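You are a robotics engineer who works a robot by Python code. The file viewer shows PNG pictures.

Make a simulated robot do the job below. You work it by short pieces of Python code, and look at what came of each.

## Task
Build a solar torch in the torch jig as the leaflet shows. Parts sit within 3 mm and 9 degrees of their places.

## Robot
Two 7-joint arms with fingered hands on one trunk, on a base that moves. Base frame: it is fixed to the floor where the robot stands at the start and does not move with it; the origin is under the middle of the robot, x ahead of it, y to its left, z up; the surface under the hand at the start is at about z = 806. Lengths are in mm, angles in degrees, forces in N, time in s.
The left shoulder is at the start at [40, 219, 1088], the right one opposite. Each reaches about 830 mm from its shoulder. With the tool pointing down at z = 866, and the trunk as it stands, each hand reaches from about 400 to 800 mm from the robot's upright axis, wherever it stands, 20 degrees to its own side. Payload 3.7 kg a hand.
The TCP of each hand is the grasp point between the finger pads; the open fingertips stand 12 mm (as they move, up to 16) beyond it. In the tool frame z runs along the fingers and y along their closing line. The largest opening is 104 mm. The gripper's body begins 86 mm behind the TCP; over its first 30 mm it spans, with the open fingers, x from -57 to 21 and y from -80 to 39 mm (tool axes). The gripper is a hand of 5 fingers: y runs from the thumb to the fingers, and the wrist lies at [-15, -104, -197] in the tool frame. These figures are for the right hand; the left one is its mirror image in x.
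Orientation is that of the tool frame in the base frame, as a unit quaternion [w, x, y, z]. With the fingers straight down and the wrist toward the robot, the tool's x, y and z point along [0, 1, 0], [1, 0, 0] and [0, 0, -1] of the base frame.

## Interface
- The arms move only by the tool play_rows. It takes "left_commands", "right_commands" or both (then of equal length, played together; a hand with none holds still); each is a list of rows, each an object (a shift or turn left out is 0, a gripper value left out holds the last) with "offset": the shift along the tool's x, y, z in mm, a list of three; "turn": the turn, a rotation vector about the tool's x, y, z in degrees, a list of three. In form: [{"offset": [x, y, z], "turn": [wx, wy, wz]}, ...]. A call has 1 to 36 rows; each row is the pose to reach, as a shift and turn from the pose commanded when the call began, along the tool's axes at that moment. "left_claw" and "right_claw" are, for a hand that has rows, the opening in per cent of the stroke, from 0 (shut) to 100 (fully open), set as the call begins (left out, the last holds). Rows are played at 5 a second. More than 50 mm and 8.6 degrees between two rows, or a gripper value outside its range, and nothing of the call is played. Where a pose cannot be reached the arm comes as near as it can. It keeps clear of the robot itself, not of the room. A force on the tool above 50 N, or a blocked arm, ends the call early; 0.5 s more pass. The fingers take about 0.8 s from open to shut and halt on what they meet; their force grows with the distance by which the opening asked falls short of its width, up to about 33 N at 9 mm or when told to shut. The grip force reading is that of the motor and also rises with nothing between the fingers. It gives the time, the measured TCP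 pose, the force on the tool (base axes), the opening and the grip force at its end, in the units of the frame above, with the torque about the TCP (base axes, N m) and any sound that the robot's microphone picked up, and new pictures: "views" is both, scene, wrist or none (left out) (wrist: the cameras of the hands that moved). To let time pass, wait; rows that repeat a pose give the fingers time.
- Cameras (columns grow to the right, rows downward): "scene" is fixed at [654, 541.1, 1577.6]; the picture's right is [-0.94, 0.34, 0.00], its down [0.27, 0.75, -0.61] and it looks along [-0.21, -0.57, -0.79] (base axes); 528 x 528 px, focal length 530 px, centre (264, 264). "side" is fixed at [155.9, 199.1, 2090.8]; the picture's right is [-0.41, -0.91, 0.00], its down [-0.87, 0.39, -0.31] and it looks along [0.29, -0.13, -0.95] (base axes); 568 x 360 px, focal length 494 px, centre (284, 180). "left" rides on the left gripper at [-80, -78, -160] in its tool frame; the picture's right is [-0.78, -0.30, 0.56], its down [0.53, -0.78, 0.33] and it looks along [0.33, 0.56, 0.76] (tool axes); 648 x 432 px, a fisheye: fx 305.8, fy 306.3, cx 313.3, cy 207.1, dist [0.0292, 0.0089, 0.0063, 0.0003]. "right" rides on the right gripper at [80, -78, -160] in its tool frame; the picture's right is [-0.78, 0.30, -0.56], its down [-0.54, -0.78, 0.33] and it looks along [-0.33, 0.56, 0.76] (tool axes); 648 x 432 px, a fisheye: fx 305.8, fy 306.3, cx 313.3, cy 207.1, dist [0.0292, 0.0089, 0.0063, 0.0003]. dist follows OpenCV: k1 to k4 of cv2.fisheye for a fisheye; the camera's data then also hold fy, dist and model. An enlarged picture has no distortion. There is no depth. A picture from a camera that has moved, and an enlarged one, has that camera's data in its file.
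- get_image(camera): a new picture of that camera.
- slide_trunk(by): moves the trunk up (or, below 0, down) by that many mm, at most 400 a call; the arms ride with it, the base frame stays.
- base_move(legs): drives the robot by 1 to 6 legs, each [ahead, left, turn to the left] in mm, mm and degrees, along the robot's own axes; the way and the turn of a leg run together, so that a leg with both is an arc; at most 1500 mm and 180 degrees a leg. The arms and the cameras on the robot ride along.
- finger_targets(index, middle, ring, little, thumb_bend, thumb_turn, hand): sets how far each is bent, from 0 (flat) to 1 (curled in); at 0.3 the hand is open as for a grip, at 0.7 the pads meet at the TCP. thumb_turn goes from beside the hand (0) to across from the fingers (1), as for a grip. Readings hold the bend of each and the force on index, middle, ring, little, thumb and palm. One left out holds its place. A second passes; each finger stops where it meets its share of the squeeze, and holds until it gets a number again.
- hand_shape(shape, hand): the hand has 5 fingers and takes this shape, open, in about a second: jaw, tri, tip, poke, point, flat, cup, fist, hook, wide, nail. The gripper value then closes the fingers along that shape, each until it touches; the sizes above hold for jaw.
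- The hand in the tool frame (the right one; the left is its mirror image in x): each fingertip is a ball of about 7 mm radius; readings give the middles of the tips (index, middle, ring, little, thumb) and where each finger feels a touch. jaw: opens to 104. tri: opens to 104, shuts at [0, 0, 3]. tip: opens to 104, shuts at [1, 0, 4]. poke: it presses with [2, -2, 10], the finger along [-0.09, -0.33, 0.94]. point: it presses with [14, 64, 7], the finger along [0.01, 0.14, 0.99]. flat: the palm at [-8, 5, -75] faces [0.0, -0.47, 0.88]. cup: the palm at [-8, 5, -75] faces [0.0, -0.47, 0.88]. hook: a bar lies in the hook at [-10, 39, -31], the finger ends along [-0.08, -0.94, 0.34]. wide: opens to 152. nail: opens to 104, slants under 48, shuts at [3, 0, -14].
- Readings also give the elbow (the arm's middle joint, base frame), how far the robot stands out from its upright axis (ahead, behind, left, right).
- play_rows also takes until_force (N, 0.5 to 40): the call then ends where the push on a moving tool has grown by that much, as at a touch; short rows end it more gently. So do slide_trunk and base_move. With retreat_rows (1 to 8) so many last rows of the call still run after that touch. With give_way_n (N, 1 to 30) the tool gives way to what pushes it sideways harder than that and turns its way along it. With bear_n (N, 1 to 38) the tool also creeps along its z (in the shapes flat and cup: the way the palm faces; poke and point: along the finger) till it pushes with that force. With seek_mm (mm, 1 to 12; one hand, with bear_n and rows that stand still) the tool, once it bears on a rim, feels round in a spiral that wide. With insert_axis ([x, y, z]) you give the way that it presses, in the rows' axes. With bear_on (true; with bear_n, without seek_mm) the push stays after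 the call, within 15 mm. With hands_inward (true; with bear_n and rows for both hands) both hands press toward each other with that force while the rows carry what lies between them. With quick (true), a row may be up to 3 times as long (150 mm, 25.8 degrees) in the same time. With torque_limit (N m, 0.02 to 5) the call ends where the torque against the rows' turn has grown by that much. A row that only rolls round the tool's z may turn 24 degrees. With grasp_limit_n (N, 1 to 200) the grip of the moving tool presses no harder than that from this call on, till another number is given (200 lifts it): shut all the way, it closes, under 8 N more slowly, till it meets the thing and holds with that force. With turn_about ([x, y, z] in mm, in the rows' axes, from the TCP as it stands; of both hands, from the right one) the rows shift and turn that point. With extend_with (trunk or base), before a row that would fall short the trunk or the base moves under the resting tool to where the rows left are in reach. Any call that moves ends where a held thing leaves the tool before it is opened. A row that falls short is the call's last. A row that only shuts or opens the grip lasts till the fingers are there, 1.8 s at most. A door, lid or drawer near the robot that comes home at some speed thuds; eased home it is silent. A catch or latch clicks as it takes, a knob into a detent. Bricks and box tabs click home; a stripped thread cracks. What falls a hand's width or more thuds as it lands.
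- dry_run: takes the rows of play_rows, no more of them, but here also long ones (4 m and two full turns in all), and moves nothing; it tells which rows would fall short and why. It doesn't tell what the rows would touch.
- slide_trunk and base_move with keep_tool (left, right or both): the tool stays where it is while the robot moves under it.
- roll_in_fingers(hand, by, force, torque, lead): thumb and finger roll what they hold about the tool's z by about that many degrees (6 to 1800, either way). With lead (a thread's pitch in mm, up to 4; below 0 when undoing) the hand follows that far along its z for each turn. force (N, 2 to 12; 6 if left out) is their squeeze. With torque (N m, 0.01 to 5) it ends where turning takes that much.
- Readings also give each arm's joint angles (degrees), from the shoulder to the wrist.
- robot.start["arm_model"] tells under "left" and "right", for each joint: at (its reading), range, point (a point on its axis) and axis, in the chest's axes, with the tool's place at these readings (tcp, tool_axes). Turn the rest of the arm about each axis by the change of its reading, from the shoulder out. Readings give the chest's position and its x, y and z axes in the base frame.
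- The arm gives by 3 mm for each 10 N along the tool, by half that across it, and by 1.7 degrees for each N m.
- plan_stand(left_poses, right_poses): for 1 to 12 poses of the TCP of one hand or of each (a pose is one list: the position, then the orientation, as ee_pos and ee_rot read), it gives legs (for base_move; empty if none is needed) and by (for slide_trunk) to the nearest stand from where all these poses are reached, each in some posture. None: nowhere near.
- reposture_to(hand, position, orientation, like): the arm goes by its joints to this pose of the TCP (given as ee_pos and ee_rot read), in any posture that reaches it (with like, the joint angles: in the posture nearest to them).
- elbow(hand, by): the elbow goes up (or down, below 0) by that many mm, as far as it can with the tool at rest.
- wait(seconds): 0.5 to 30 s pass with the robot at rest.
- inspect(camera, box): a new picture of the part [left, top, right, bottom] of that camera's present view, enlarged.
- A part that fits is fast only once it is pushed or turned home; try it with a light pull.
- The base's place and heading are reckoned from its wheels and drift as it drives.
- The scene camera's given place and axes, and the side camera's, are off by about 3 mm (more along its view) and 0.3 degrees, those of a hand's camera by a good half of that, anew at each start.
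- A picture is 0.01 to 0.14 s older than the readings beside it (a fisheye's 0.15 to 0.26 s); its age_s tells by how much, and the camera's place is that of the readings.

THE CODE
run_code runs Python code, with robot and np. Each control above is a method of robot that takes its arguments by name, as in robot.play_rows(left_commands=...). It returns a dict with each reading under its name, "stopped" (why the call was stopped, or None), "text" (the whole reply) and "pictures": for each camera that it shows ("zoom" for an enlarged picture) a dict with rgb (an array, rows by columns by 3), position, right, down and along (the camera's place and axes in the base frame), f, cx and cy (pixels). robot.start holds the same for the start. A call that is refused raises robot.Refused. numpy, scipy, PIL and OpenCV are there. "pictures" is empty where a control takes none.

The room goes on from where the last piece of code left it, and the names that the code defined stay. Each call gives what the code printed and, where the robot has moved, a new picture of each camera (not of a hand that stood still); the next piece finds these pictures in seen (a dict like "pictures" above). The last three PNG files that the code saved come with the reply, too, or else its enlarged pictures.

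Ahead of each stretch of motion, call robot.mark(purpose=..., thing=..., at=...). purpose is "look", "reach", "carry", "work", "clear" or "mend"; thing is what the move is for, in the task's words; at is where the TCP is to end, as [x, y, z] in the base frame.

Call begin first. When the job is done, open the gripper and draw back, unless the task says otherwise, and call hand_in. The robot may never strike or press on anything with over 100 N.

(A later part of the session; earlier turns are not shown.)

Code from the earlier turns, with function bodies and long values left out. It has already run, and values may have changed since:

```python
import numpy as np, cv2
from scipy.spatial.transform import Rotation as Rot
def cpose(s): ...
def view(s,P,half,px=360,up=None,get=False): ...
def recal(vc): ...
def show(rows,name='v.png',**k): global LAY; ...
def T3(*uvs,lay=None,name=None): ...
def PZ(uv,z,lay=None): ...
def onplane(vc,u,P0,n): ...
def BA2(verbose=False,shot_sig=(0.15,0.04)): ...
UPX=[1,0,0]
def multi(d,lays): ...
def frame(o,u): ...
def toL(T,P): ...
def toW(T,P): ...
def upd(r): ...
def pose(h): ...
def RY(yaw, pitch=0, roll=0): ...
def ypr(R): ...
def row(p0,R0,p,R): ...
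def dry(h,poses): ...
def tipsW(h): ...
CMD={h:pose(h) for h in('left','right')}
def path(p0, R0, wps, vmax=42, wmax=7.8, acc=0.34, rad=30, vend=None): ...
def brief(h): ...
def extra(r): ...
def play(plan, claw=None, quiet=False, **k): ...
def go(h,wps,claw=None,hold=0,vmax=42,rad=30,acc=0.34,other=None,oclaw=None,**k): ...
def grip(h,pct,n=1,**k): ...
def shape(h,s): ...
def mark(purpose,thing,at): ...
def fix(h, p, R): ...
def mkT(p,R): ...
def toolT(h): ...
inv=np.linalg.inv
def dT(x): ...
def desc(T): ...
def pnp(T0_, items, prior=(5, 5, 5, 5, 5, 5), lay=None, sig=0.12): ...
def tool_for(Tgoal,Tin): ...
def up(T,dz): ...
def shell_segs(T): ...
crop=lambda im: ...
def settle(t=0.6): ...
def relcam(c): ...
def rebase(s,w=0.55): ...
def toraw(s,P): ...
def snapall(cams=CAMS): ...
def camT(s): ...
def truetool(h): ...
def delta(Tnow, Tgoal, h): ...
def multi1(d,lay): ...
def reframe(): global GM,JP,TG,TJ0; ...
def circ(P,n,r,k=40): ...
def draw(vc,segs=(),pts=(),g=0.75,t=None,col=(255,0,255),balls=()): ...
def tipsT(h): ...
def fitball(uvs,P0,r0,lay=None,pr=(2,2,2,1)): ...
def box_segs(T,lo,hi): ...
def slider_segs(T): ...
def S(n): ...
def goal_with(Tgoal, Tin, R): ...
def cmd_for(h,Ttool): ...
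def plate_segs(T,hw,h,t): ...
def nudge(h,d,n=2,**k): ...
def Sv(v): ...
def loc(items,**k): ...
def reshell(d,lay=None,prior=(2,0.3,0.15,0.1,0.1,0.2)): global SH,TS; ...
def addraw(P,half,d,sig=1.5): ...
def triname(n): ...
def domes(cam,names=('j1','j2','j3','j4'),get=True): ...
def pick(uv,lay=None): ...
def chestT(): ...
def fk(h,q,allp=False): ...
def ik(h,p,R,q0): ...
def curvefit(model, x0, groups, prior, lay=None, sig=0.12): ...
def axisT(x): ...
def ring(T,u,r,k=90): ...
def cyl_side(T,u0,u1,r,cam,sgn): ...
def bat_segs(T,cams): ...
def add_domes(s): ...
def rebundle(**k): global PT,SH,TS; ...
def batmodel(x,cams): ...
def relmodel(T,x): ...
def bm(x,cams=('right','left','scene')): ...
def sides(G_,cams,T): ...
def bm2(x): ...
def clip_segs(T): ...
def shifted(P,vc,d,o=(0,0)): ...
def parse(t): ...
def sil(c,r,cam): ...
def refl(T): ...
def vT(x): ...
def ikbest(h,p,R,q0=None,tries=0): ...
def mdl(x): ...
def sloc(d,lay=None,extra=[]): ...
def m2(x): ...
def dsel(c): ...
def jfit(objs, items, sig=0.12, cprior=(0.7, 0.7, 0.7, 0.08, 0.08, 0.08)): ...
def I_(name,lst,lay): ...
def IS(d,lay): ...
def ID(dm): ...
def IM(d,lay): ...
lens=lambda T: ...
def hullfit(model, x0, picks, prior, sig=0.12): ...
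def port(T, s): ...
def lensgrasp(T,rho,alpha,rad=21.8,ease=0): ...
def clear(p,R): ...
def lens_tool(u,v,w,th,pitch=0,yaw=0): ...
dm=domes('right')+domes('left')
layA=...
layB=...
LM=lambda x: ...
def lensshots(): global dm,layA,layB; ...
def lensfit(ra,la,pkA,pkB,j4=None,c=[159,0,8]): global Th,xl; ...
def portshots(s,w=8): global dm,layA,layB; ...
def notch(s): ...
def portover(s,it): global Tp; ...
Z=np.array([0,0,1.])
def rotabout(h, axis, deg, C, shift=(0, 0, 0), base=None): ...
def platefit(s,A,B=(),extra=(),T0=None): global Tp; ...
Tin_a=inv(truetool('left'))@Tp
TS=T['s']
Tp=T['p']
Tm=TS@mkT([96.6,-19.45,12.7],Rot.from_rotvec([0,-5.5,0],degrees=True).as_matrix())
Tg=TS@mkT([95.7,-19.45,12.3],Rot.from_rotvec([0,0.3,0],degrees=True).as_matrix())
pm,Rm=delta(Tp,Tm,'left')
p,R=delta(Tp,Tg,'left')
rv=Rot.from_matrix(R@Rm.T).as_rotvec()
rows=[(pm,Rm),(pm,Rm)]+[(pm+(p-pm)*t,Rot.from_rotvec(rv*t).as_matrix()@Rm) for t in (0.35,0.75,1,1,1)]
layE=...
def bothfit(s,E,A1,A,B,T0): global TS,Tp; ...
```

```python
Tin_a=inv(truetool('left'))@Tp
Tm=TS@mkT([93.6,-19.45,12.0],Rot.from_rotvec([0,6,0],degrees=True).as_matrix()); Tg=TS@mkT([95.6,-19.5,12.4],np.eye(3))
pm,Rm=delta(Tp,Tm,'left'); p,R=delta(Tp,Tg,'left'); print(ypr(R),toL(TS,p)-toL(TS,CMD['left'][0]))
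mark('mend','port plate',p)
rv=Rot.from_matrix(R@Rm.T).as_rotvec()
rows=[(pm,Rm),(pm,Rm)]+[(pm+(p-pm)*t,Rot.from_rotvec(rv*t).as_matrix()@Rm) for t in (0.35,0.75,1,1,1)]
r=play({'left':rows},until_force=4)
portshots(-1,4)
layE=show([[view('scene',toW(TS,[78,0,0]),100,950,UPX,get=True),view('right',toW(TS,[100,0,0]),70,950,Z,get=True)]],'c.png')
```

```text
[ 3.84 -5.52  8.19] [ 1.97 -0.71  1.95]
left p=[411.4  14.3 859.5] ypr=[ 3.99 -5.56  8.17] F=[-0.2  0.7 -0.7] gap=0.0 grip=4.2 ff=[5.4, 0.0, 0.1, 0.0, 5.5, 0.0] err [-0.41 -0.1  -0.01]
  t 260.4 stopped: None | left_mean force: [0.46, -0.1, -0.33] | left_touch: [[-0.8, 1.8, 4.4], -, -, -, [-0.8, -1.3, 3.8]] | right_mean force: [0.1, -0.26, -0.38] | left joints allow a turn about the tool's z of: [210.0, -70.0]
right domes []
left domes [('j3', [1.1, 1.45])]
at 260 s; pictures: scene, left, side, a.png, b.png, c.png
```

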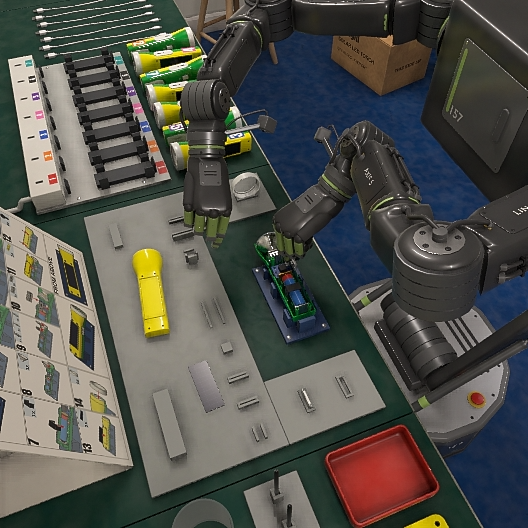

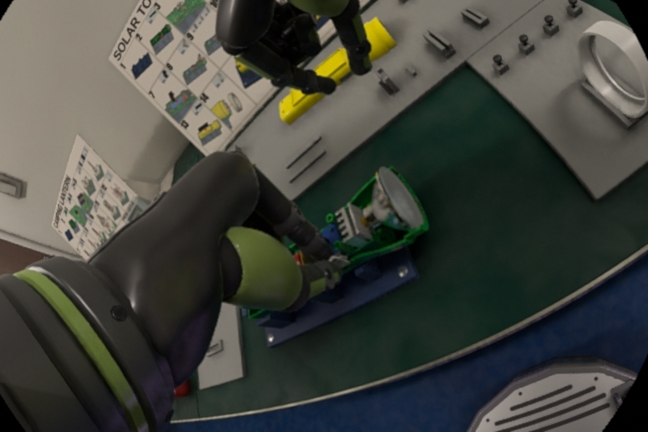

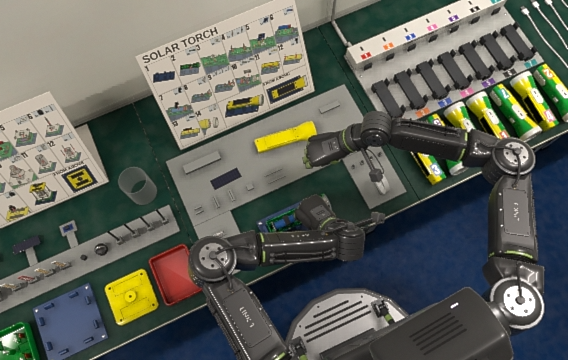

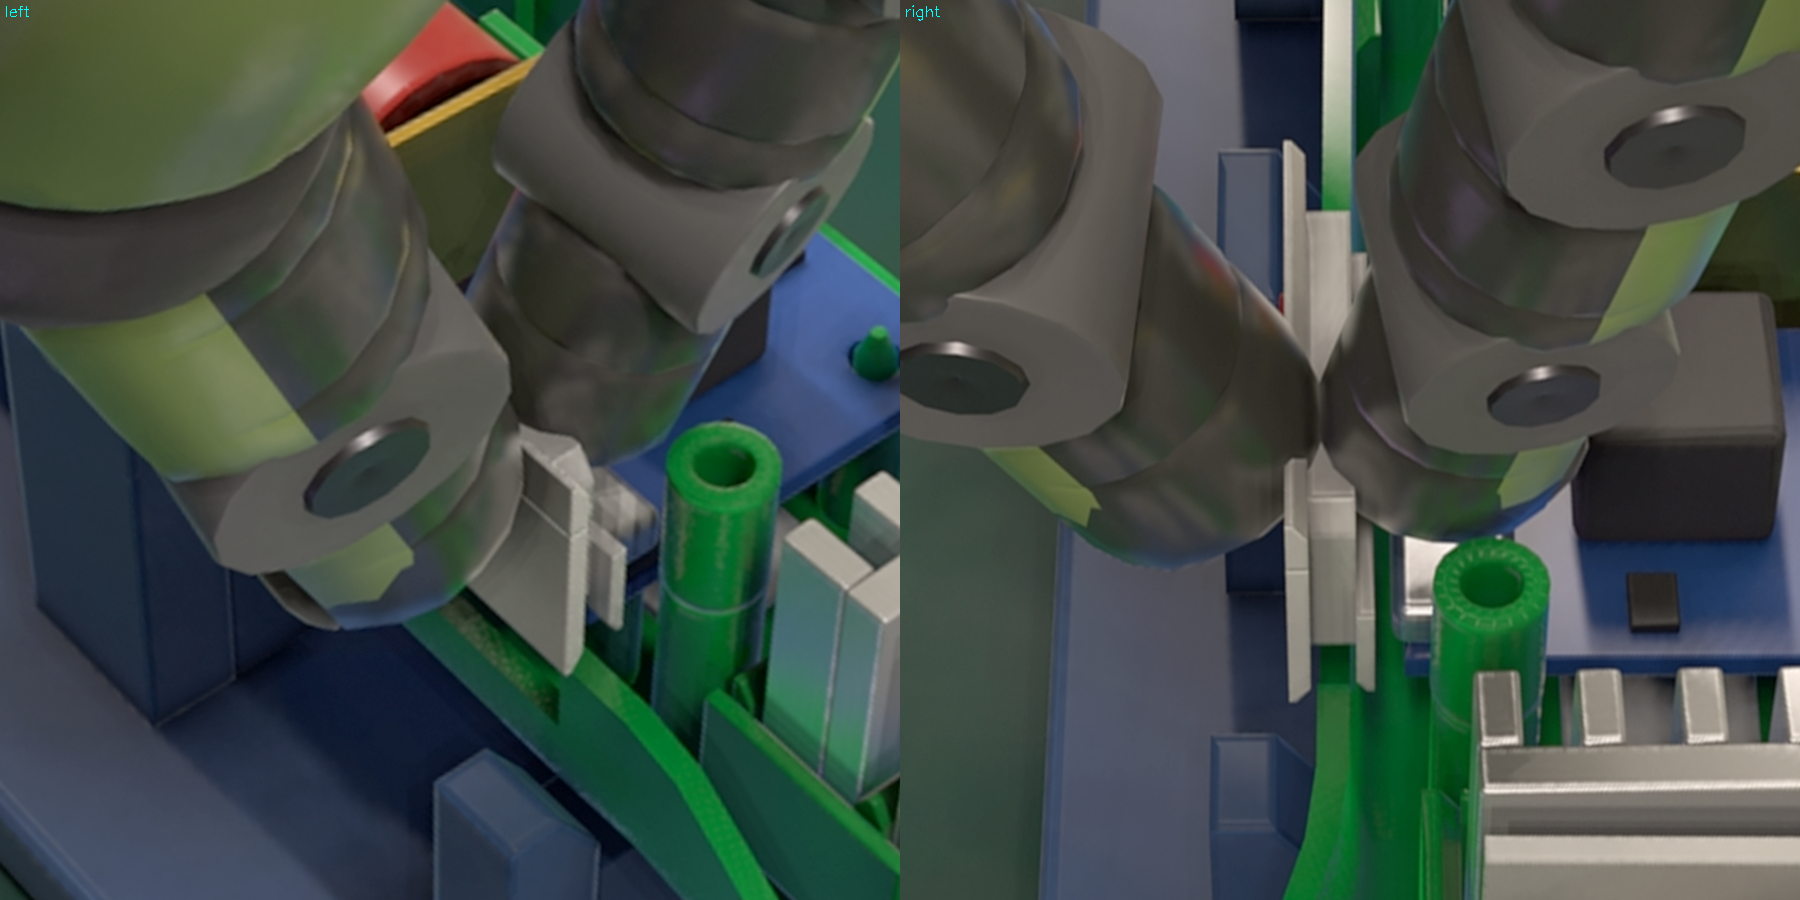

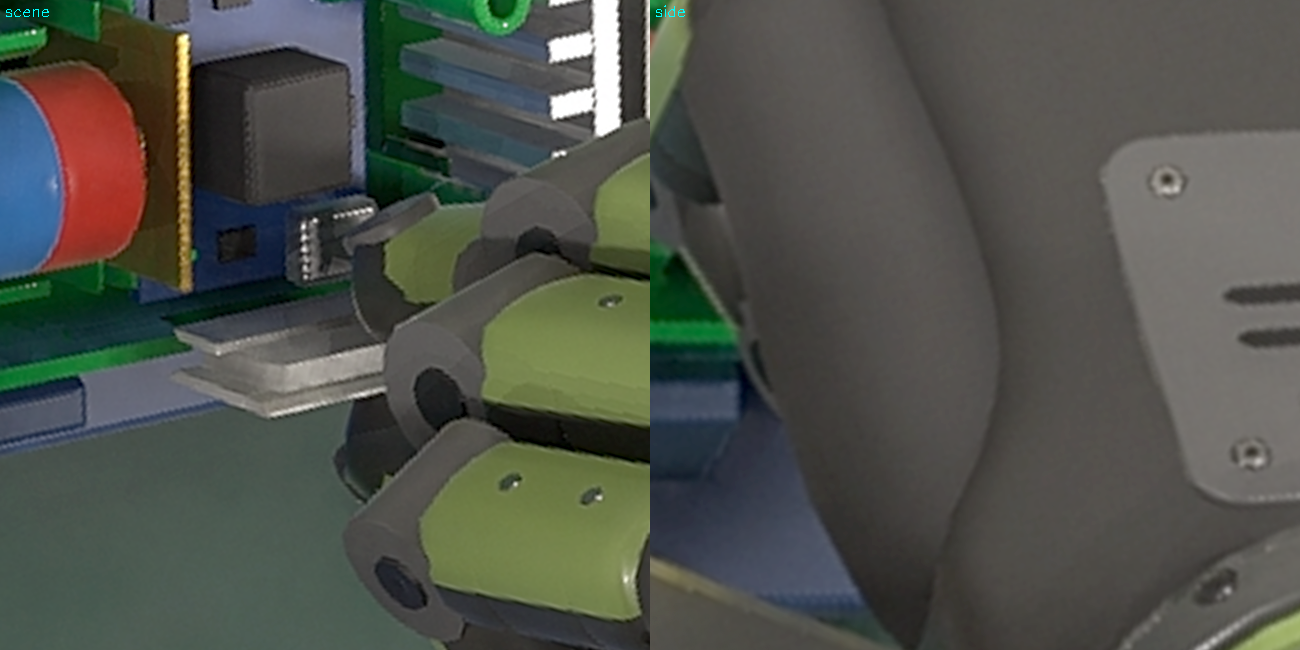

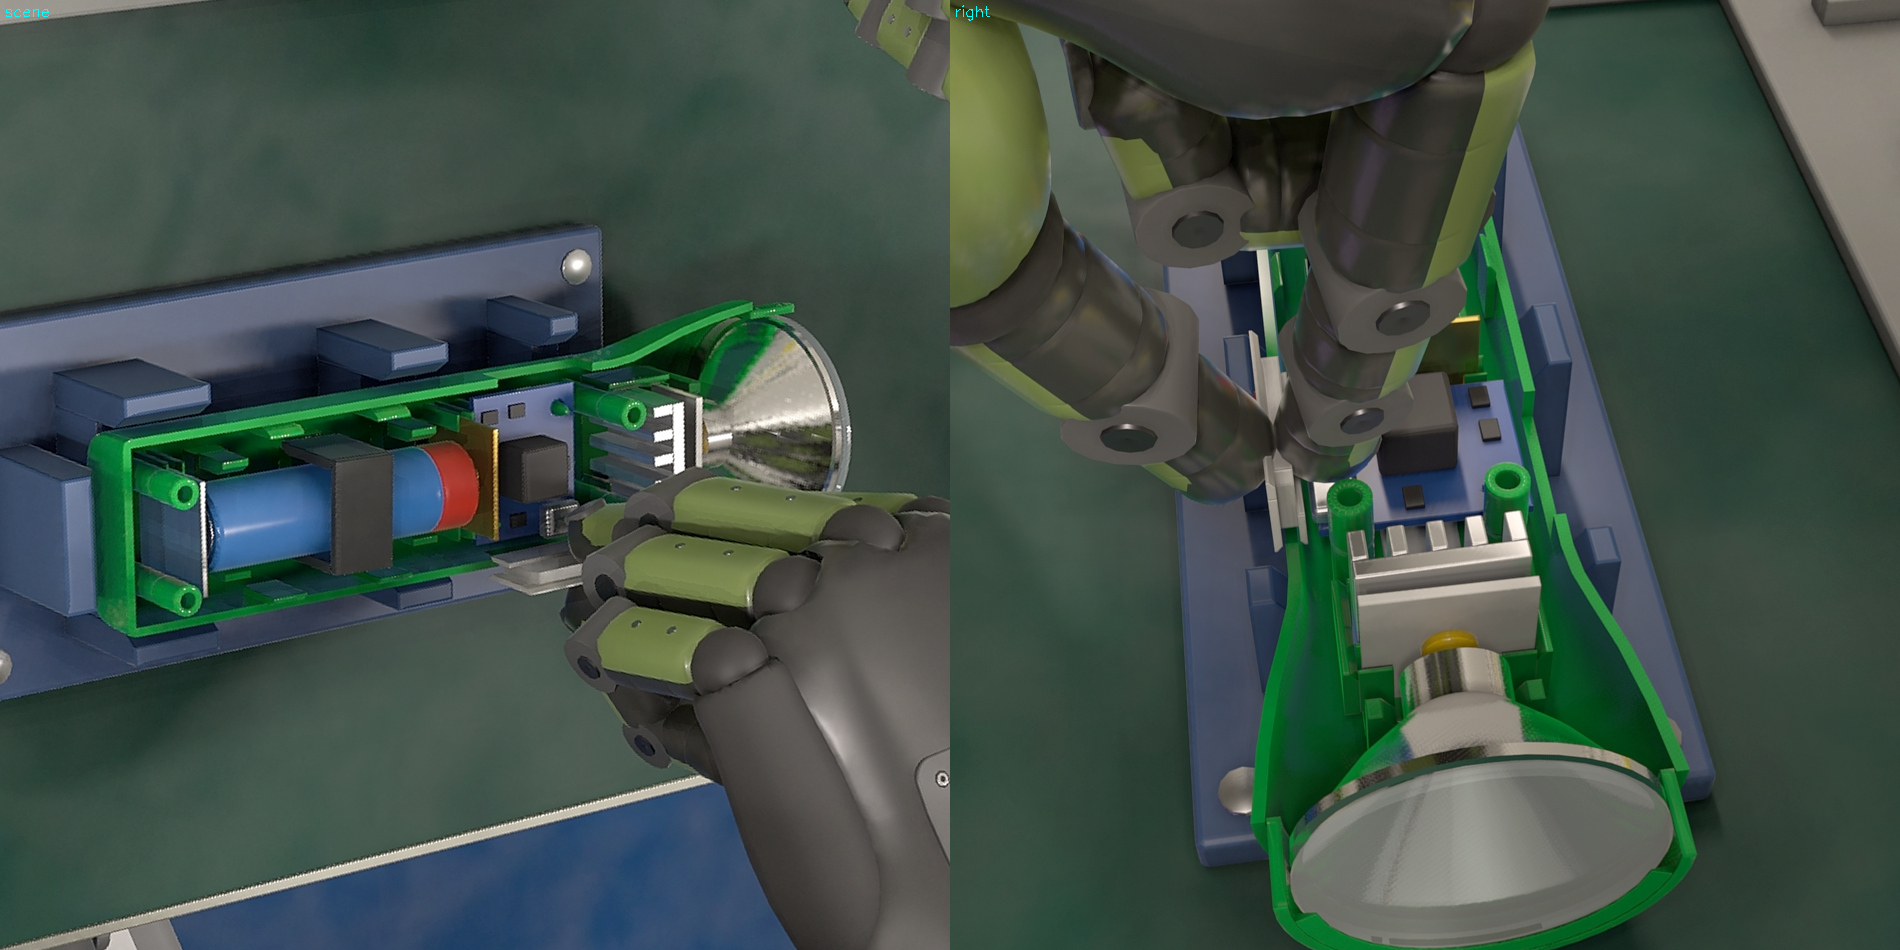

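```python
bothfit(-1,{'rf':(182,493),'rn':(186,599),'ff':[(630,412),(1507,480)],'fn':(1349,496),'hf':(751,302),'tf':(793,305)},{'fn':[(724,463),(1491,583)],'nnf':[(1318,685)]},
[([-14.5,-2.3,2.2],(1286,141)),([14.5,-2.4,2.2],(1286,530)),([14.5,-2.3,-13.3],(1291,702)),([14,2.2,-13.3],(1373,691)),([14,1.8,-6.95],(1366,617)),([-14,1.8,-6.95],(1358,254)),([14.5,-2.4,2.2],(574,487)),([14.5,-2.3,-13.3],(567,676)),([14,2.3,-6.95],(626,546)),([14,2.2,-13.3],(622,627))],
[([-14.5,-2.4,2.2],(269,417)),([-14.5,-2.3,-13.3],(172,378)),([-14,2.2,-13.3],(174,330))],TS@mkT([95.5,-19.5,13],np.eye(3)))
```

```text
shot left [-1.17 -0.07  1.01  0.12 -0.03  0.06]
 shot right [ 1.73 -0.65 -0.28  0.05  0.02  0.01]
  s d [-0.1  -0.17 -0.08  0.19 -0.02 -0.01] sd [0.13 0.13 0.19 0.29 0.08 0.05]
  p d [-0.21 -0.56  1.37  0.19 -0.12  1.52] sd [0.12 0.09 0.18 0.33 0.34 0.2 ]
 res [0.11 0.13 0.17 0.71 0.07 0.12 0.09 0.19 0.35 0.07 0.05 0.13 0.39 0.2  0.02 0.23 0.18 0.12 0.12 0.41 0.11 0.11 0.06 0.11]
shell p=[431.86 115.65 842.36] rot=[  0.    -0.14 -89.33] 
plate p=[ 95.4  -19.82  14.47] rot=[-0.   -0.09  1.54]
tips [[100.5  -13.14  12.96]
 [100.67 -28.15  13.22]]
core bottom f,r; inner flange r,f [[107.41 -19.5    2.29]
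 [ 83.42 -20.15   2.25]
 [ 81.38 -18.4    0.8 ]
 [109.37 -17.65   0.85]]
in-hand change p=[ 0.23 -0.44 -0.2 ] rot=[ 0.06 -0.02  1.6 ]
at 260 s; pictures: a.png
```

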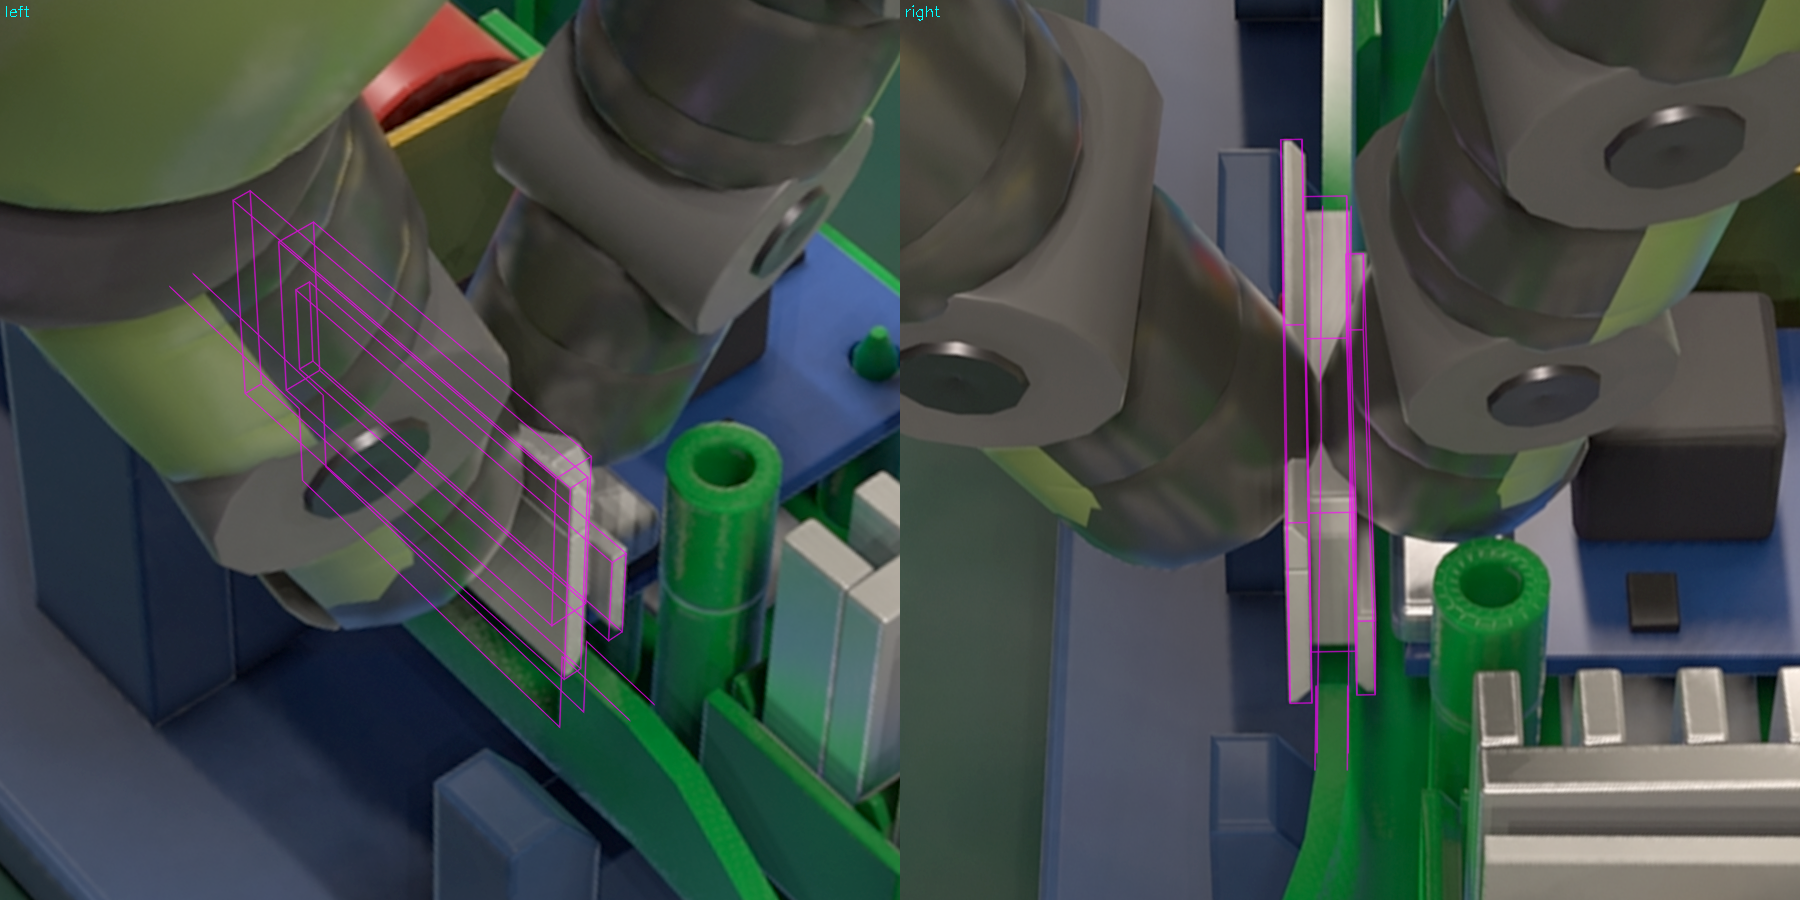

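```python
Tin_a=inv(truetool('left'))@Tp
Tg=TS@mkT([95.5,-19.55,11.6],Rot.from_rotvec([0,0,0.3],degrees=True).as_matrix()); p,R=delta(Tp,Tg,'left'); p0,R0=CMD['left']
mark('mend','port plate',p)
pa=p.copy(); pa[2]=p0[2]-0.6
r=play({'left':[(pa,R),(pa*0.5+p*0.5,R),(p,R),(p,R),(p,R)]},until_force=3)
portshots(-1,4)
```

```text
left p=[409.9  13.6 856.3] ypr=[ 2.46 -5.37  8.16] F=[0.9 0.4 0.8] gap=0.0 grip=4.0 ff=[7.0, 0.1, 0.0, 0.0, 5.3, 0.0] err [-2.09 -0.71 -0.32]
  t 261.6 stopped: None | left_mean force: [0.12, 0.72, 0.74] | left_touch: [[-2.2, 3.9, 4.7], -, -, -, [-0.9, -0.7, 3.6]] | right_mean force: [0.24, 0.37, 0.0] | left joints allow a turn about the tool's z of: [210.0, -70.0]
right domes []
left domes [('j3', [0.11, 0.46])]
at 262 s; pictures: scene, left, side, a.png, b.png
```

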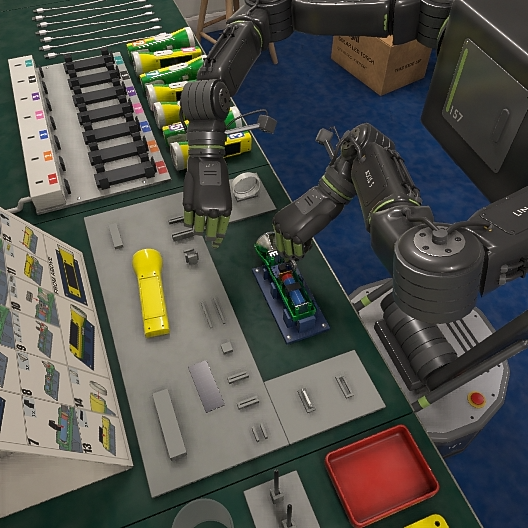

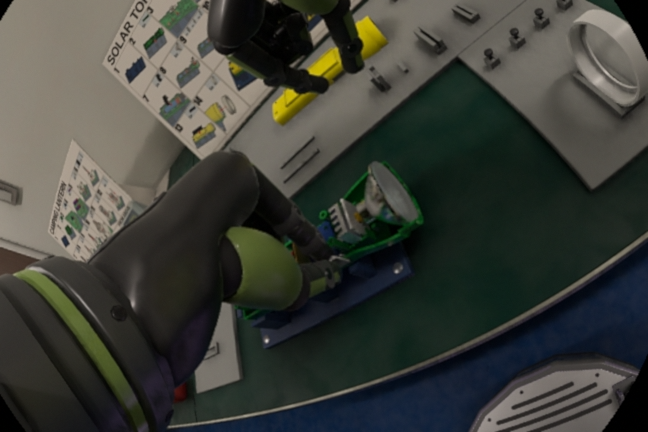

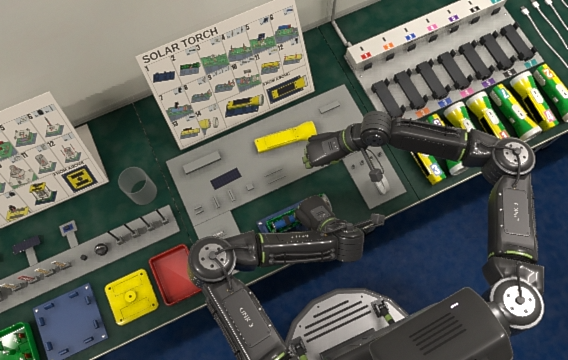

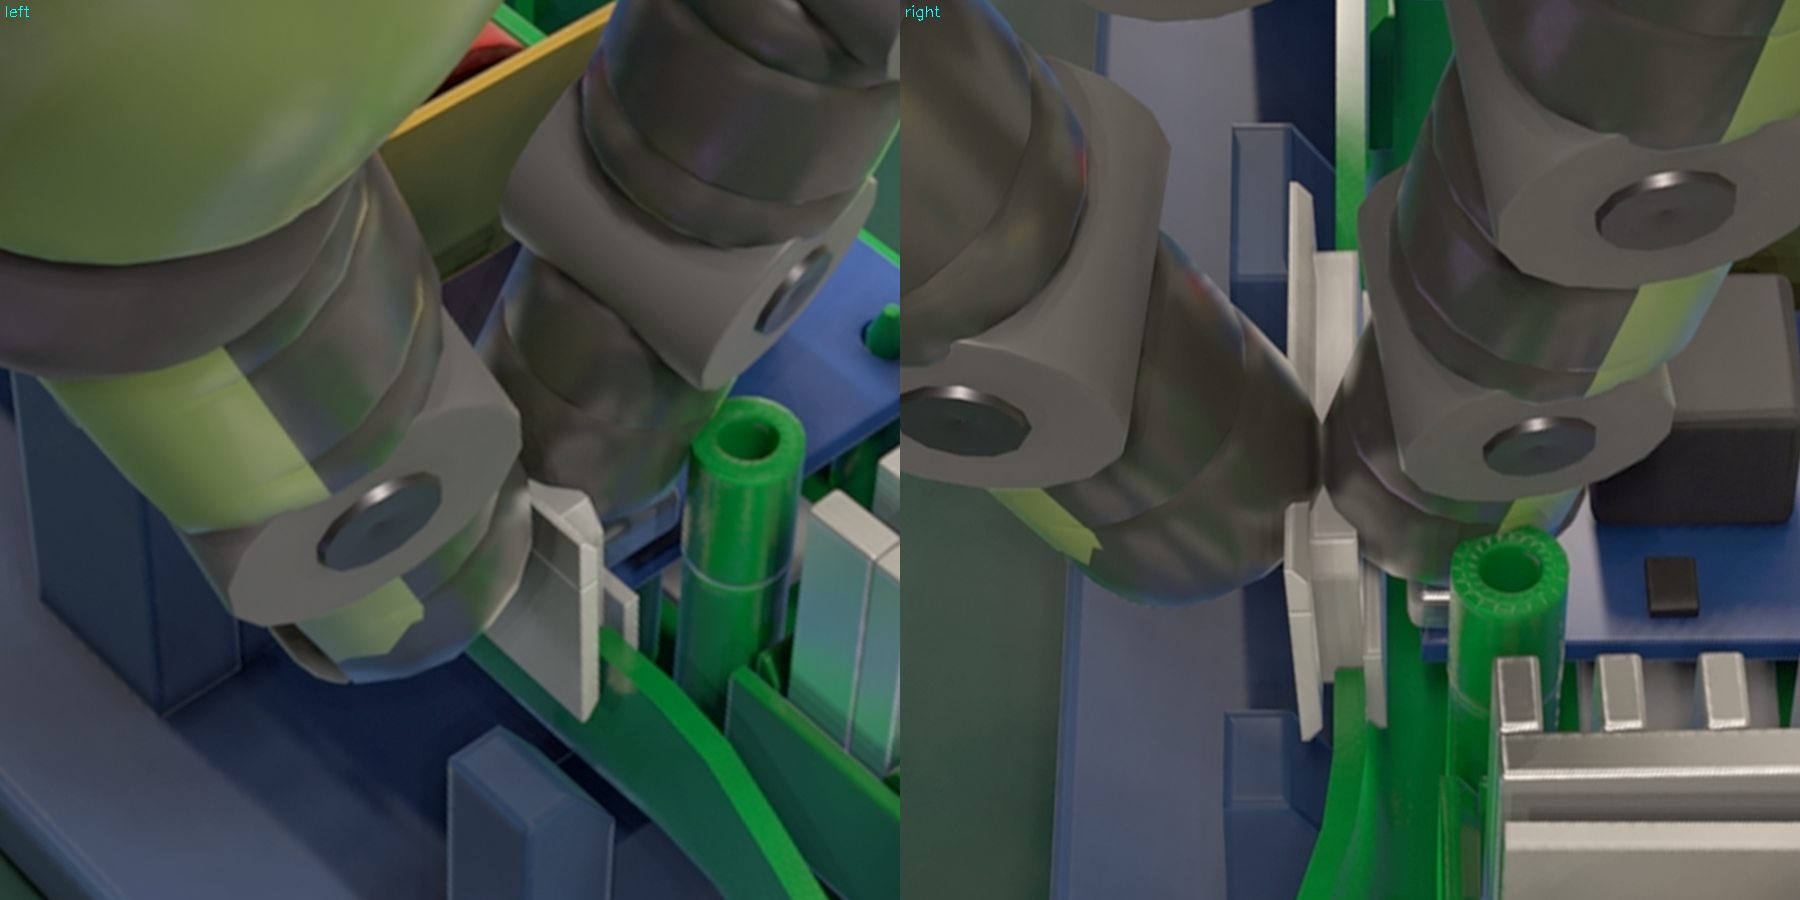

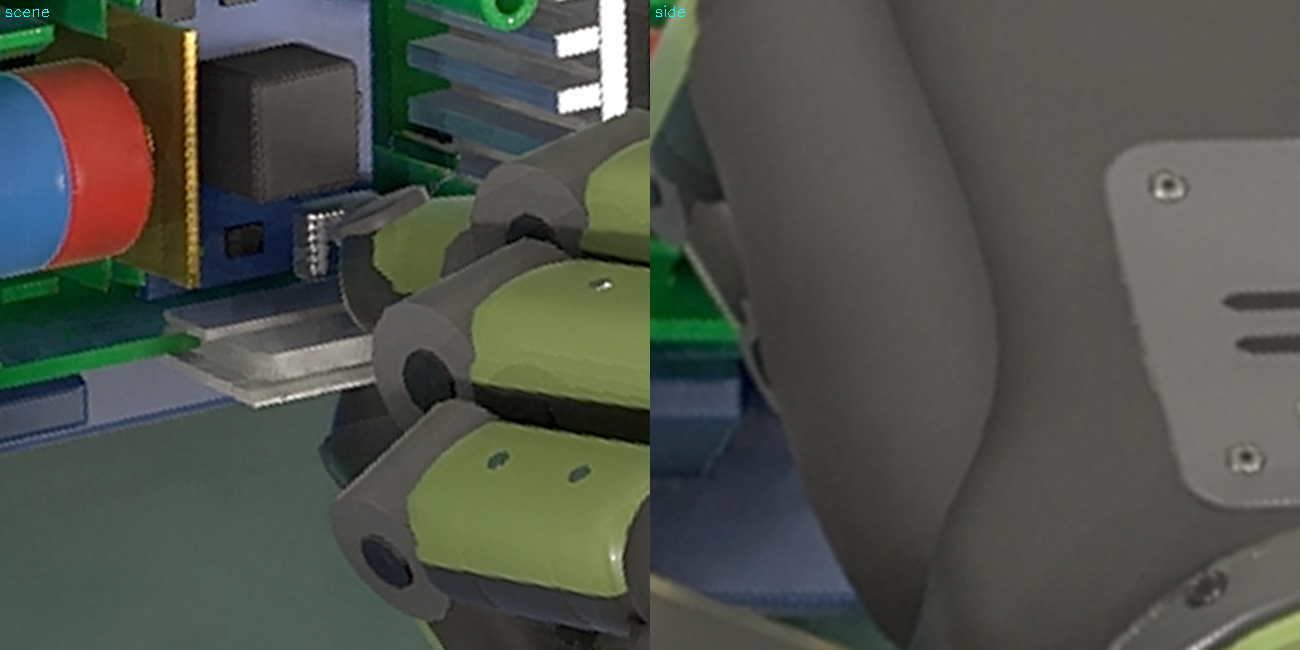

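```python
layE=show([[view('scene',toW(TS,[78,0,0]),100,950,UPX,get=True),view('scene',toW(TS,[88,-20,3]),12,950,UPX,get=True)]],'c.png')
```

```text
at 262 s; pictures: c.png
```

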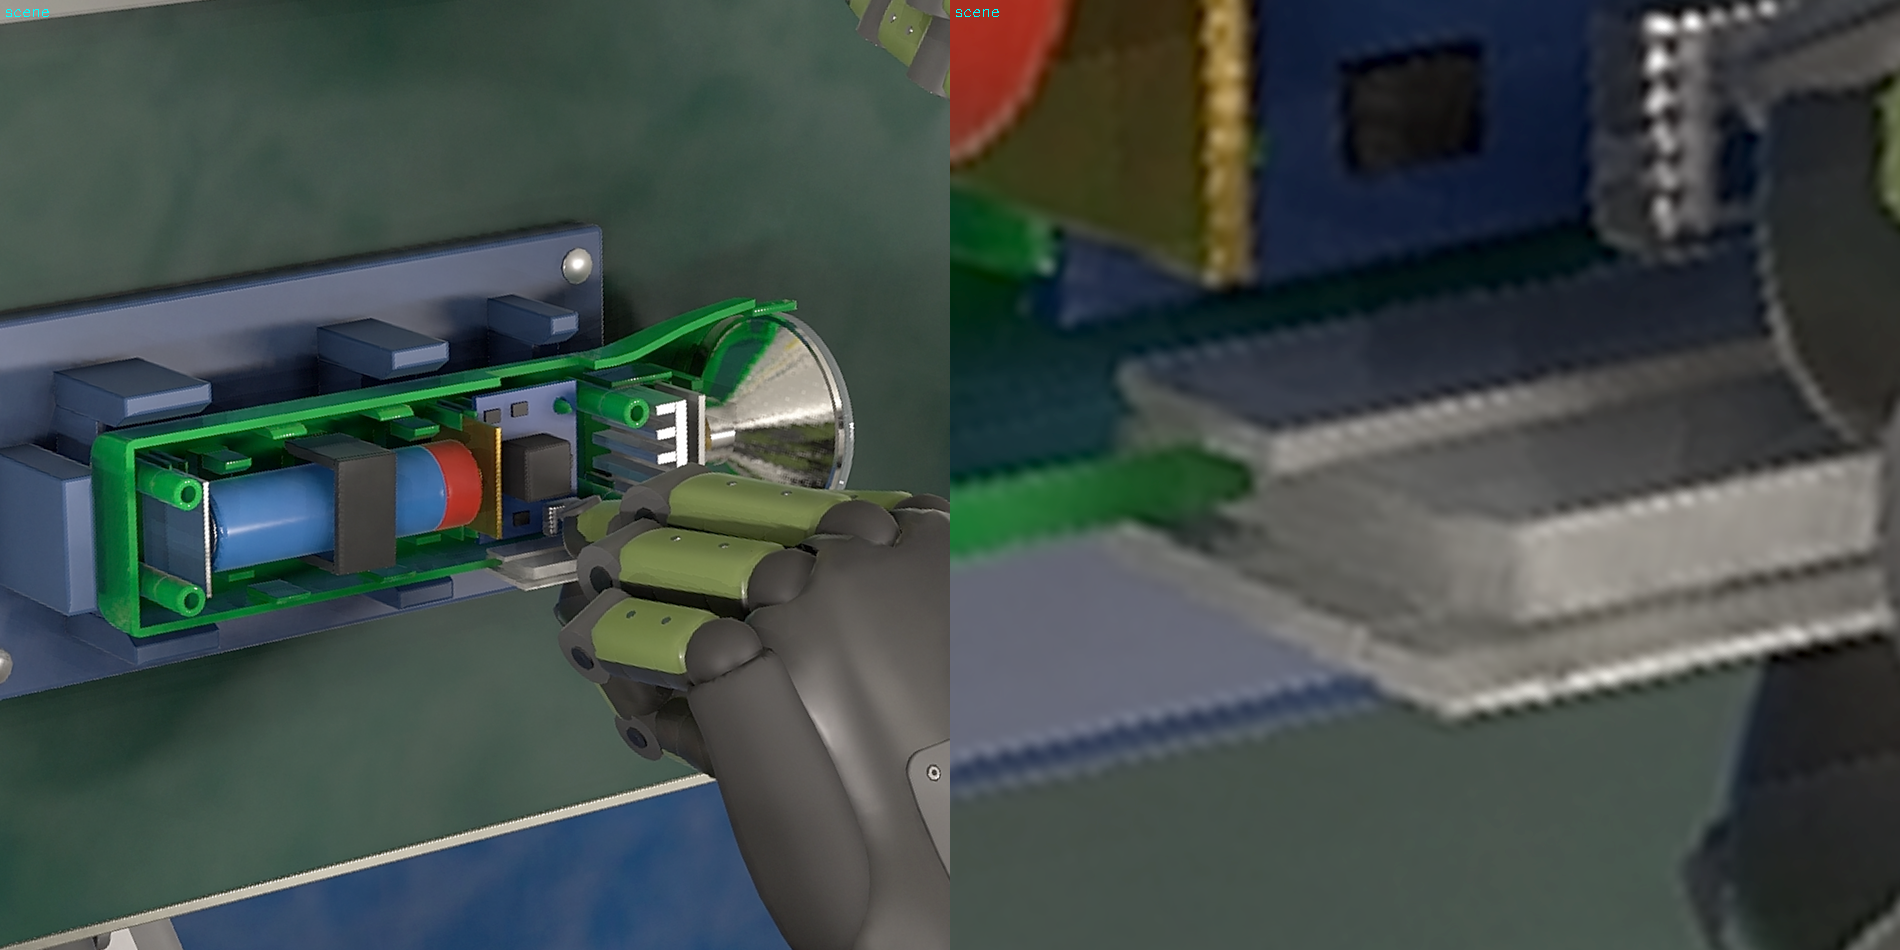

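```python
bothfit(-1,{'rf':(187,492),'rn':(190,599),'ff':[(635,410)],'hf':(754,301),'tf':(796,304)},{'fn':[(748,438),(1511,570)],'nnf':[(1335,668)]},
[([-14.5,-2.3,2.2],(1293,183)),([14.5,-2.4,2.2],(1286,570)),([14.5,-2.3,-13.3],(1305,741)),([14,2.2,-13.3],(1385,726)),([14,1.8,-6.95],(1371,657)),([14.5,-2.4,2.2],(585,544)),([14.5,-2.3,-13.3],(584,722)),([14,2.3,-6.95],(638,594))],
[([-14.5,-2.4,2.2],(254,407)),([-14.5,-2.3,-13.3],(160,360)),([-14,2.2,-13.3],(165,314))],TS@mkT([96,-20,10.5],np.eye(3)))
```

```text
shot left [-0.31  0.02  0.62  0.03  0.   -0.01]
 shot right [ 0.14  0.1  -0.53 -0.01 -0.01 -0.  ]
  s d [ 1.01 -0.34 -0.06 -0.57 -0.02  0.1 ] sd [0.13 0.13 0.19 0.32 0.08 0.05]
  p d [ 0.89 -0.67 -0.4   2.94 -0.03  0.37] sd [0.12 0.09 0.17 0.34 0.39 0.22]
 res [0.02 0.08 0.09 0.67 0.07 0.25 0.07 0.12 0.11 0.06 0.15 0.14 0.17 0.24 0.21 0.24 0.38 0.12 0.12 0.08]
shell p=[431.53 114.63 842.3 ] rot=[ -0.46   0.29 -89.22] 
plate p=[ 95.84 -20.61   9.93] rot=[ 3.51 -0.02  0.26]
tips [[101.02 -14.35   8.36]
 [100.8  -29.36   8.53]]
core bottom f,r; inner flange r,f [[107.84 -19.81  -2.24]
 [ 83.84 -19.92  -2.25]
 [ 81.84 -18.05  -3.59]
 [109.84 -17.92  -3.57]]
in-hand change p=[0.1  0.3  0.09] rot=[3.16 0.07 0.22]
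at 262 s; pictures: a.png
```

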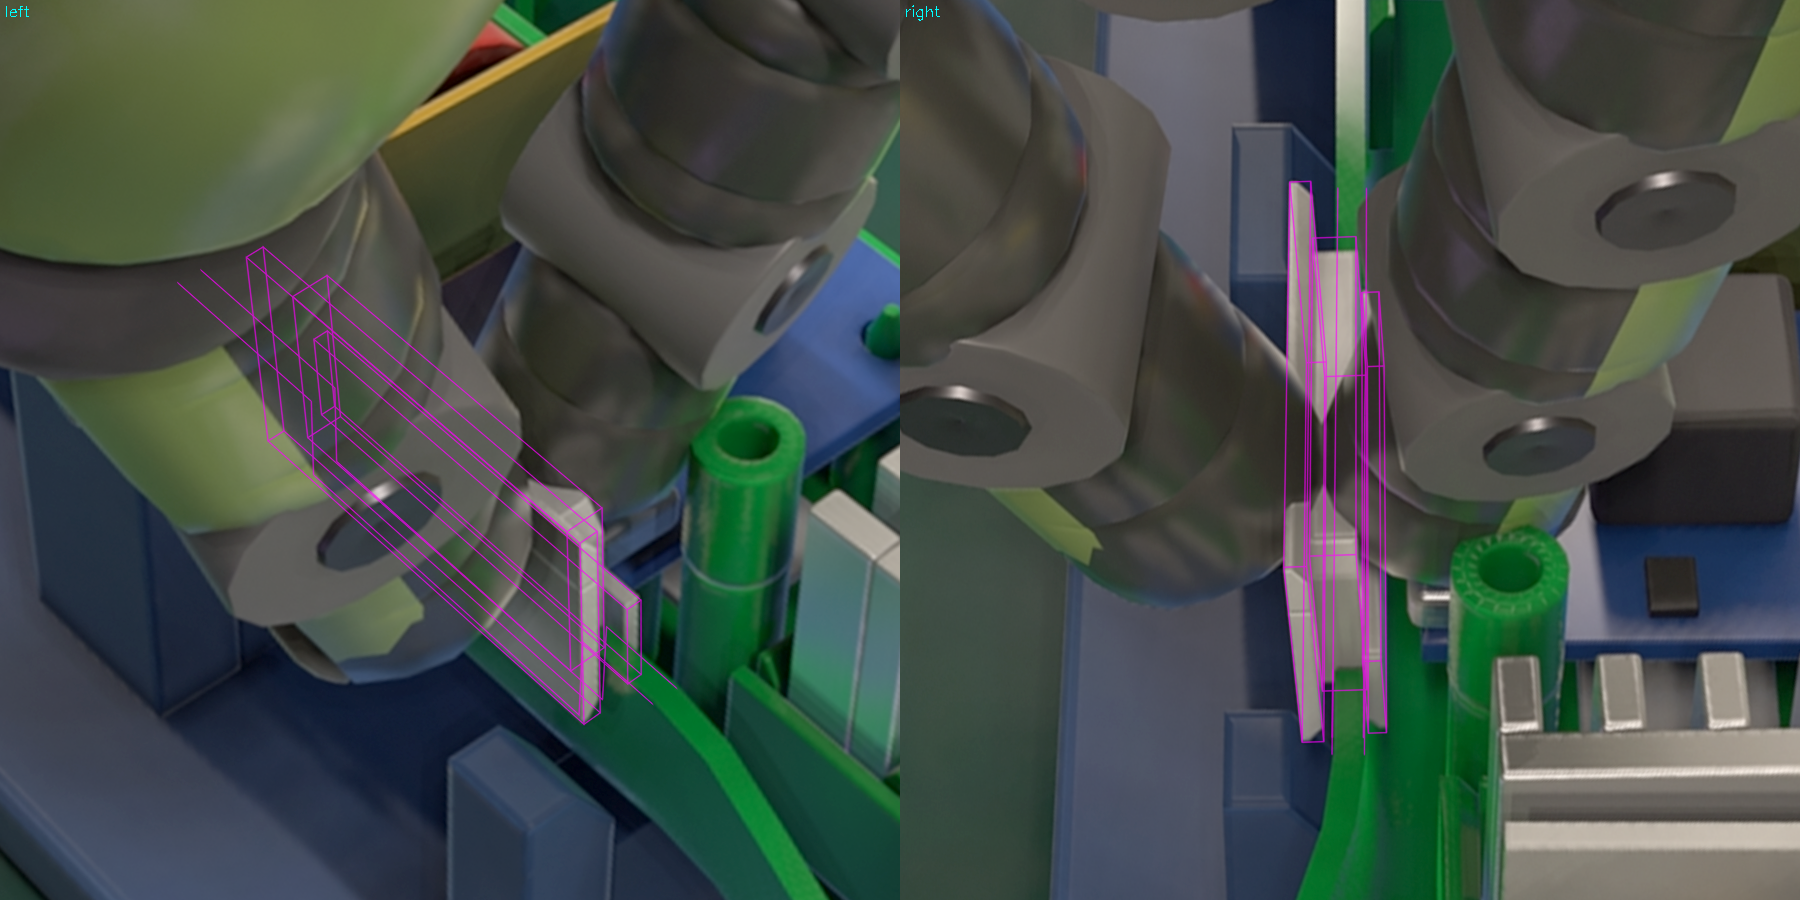

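```python
p0,R0=CMD['left']; mark('clear','port plate',p0+Sv([-1,0.5,8]))
r=play({'left':[(p0,R0),(p0+Sv([-0.4,0.4,0.3]),R0)]},{'left':7})
portshots(-1,4)
```

```text
left p=[411.6  14.  854.8] ypr=[ 2.62 -5.46  8.07] F=[-0.9  0.5 -0.4] gap=8.8 grip=0.1 ff=[0.0, 0.1, 0.1, 0.0, 0.0, 0.0] err [-0.78 -0.72 -2.12]
  t 263.1 stopped: None | left joints allow a turn about the tool's z of: [210.0, -70.0]
right domes []
left domes [('j3', [0.39, 0.02])]
at 263 s; pictures: scene, left, side, a.png, b.png
```

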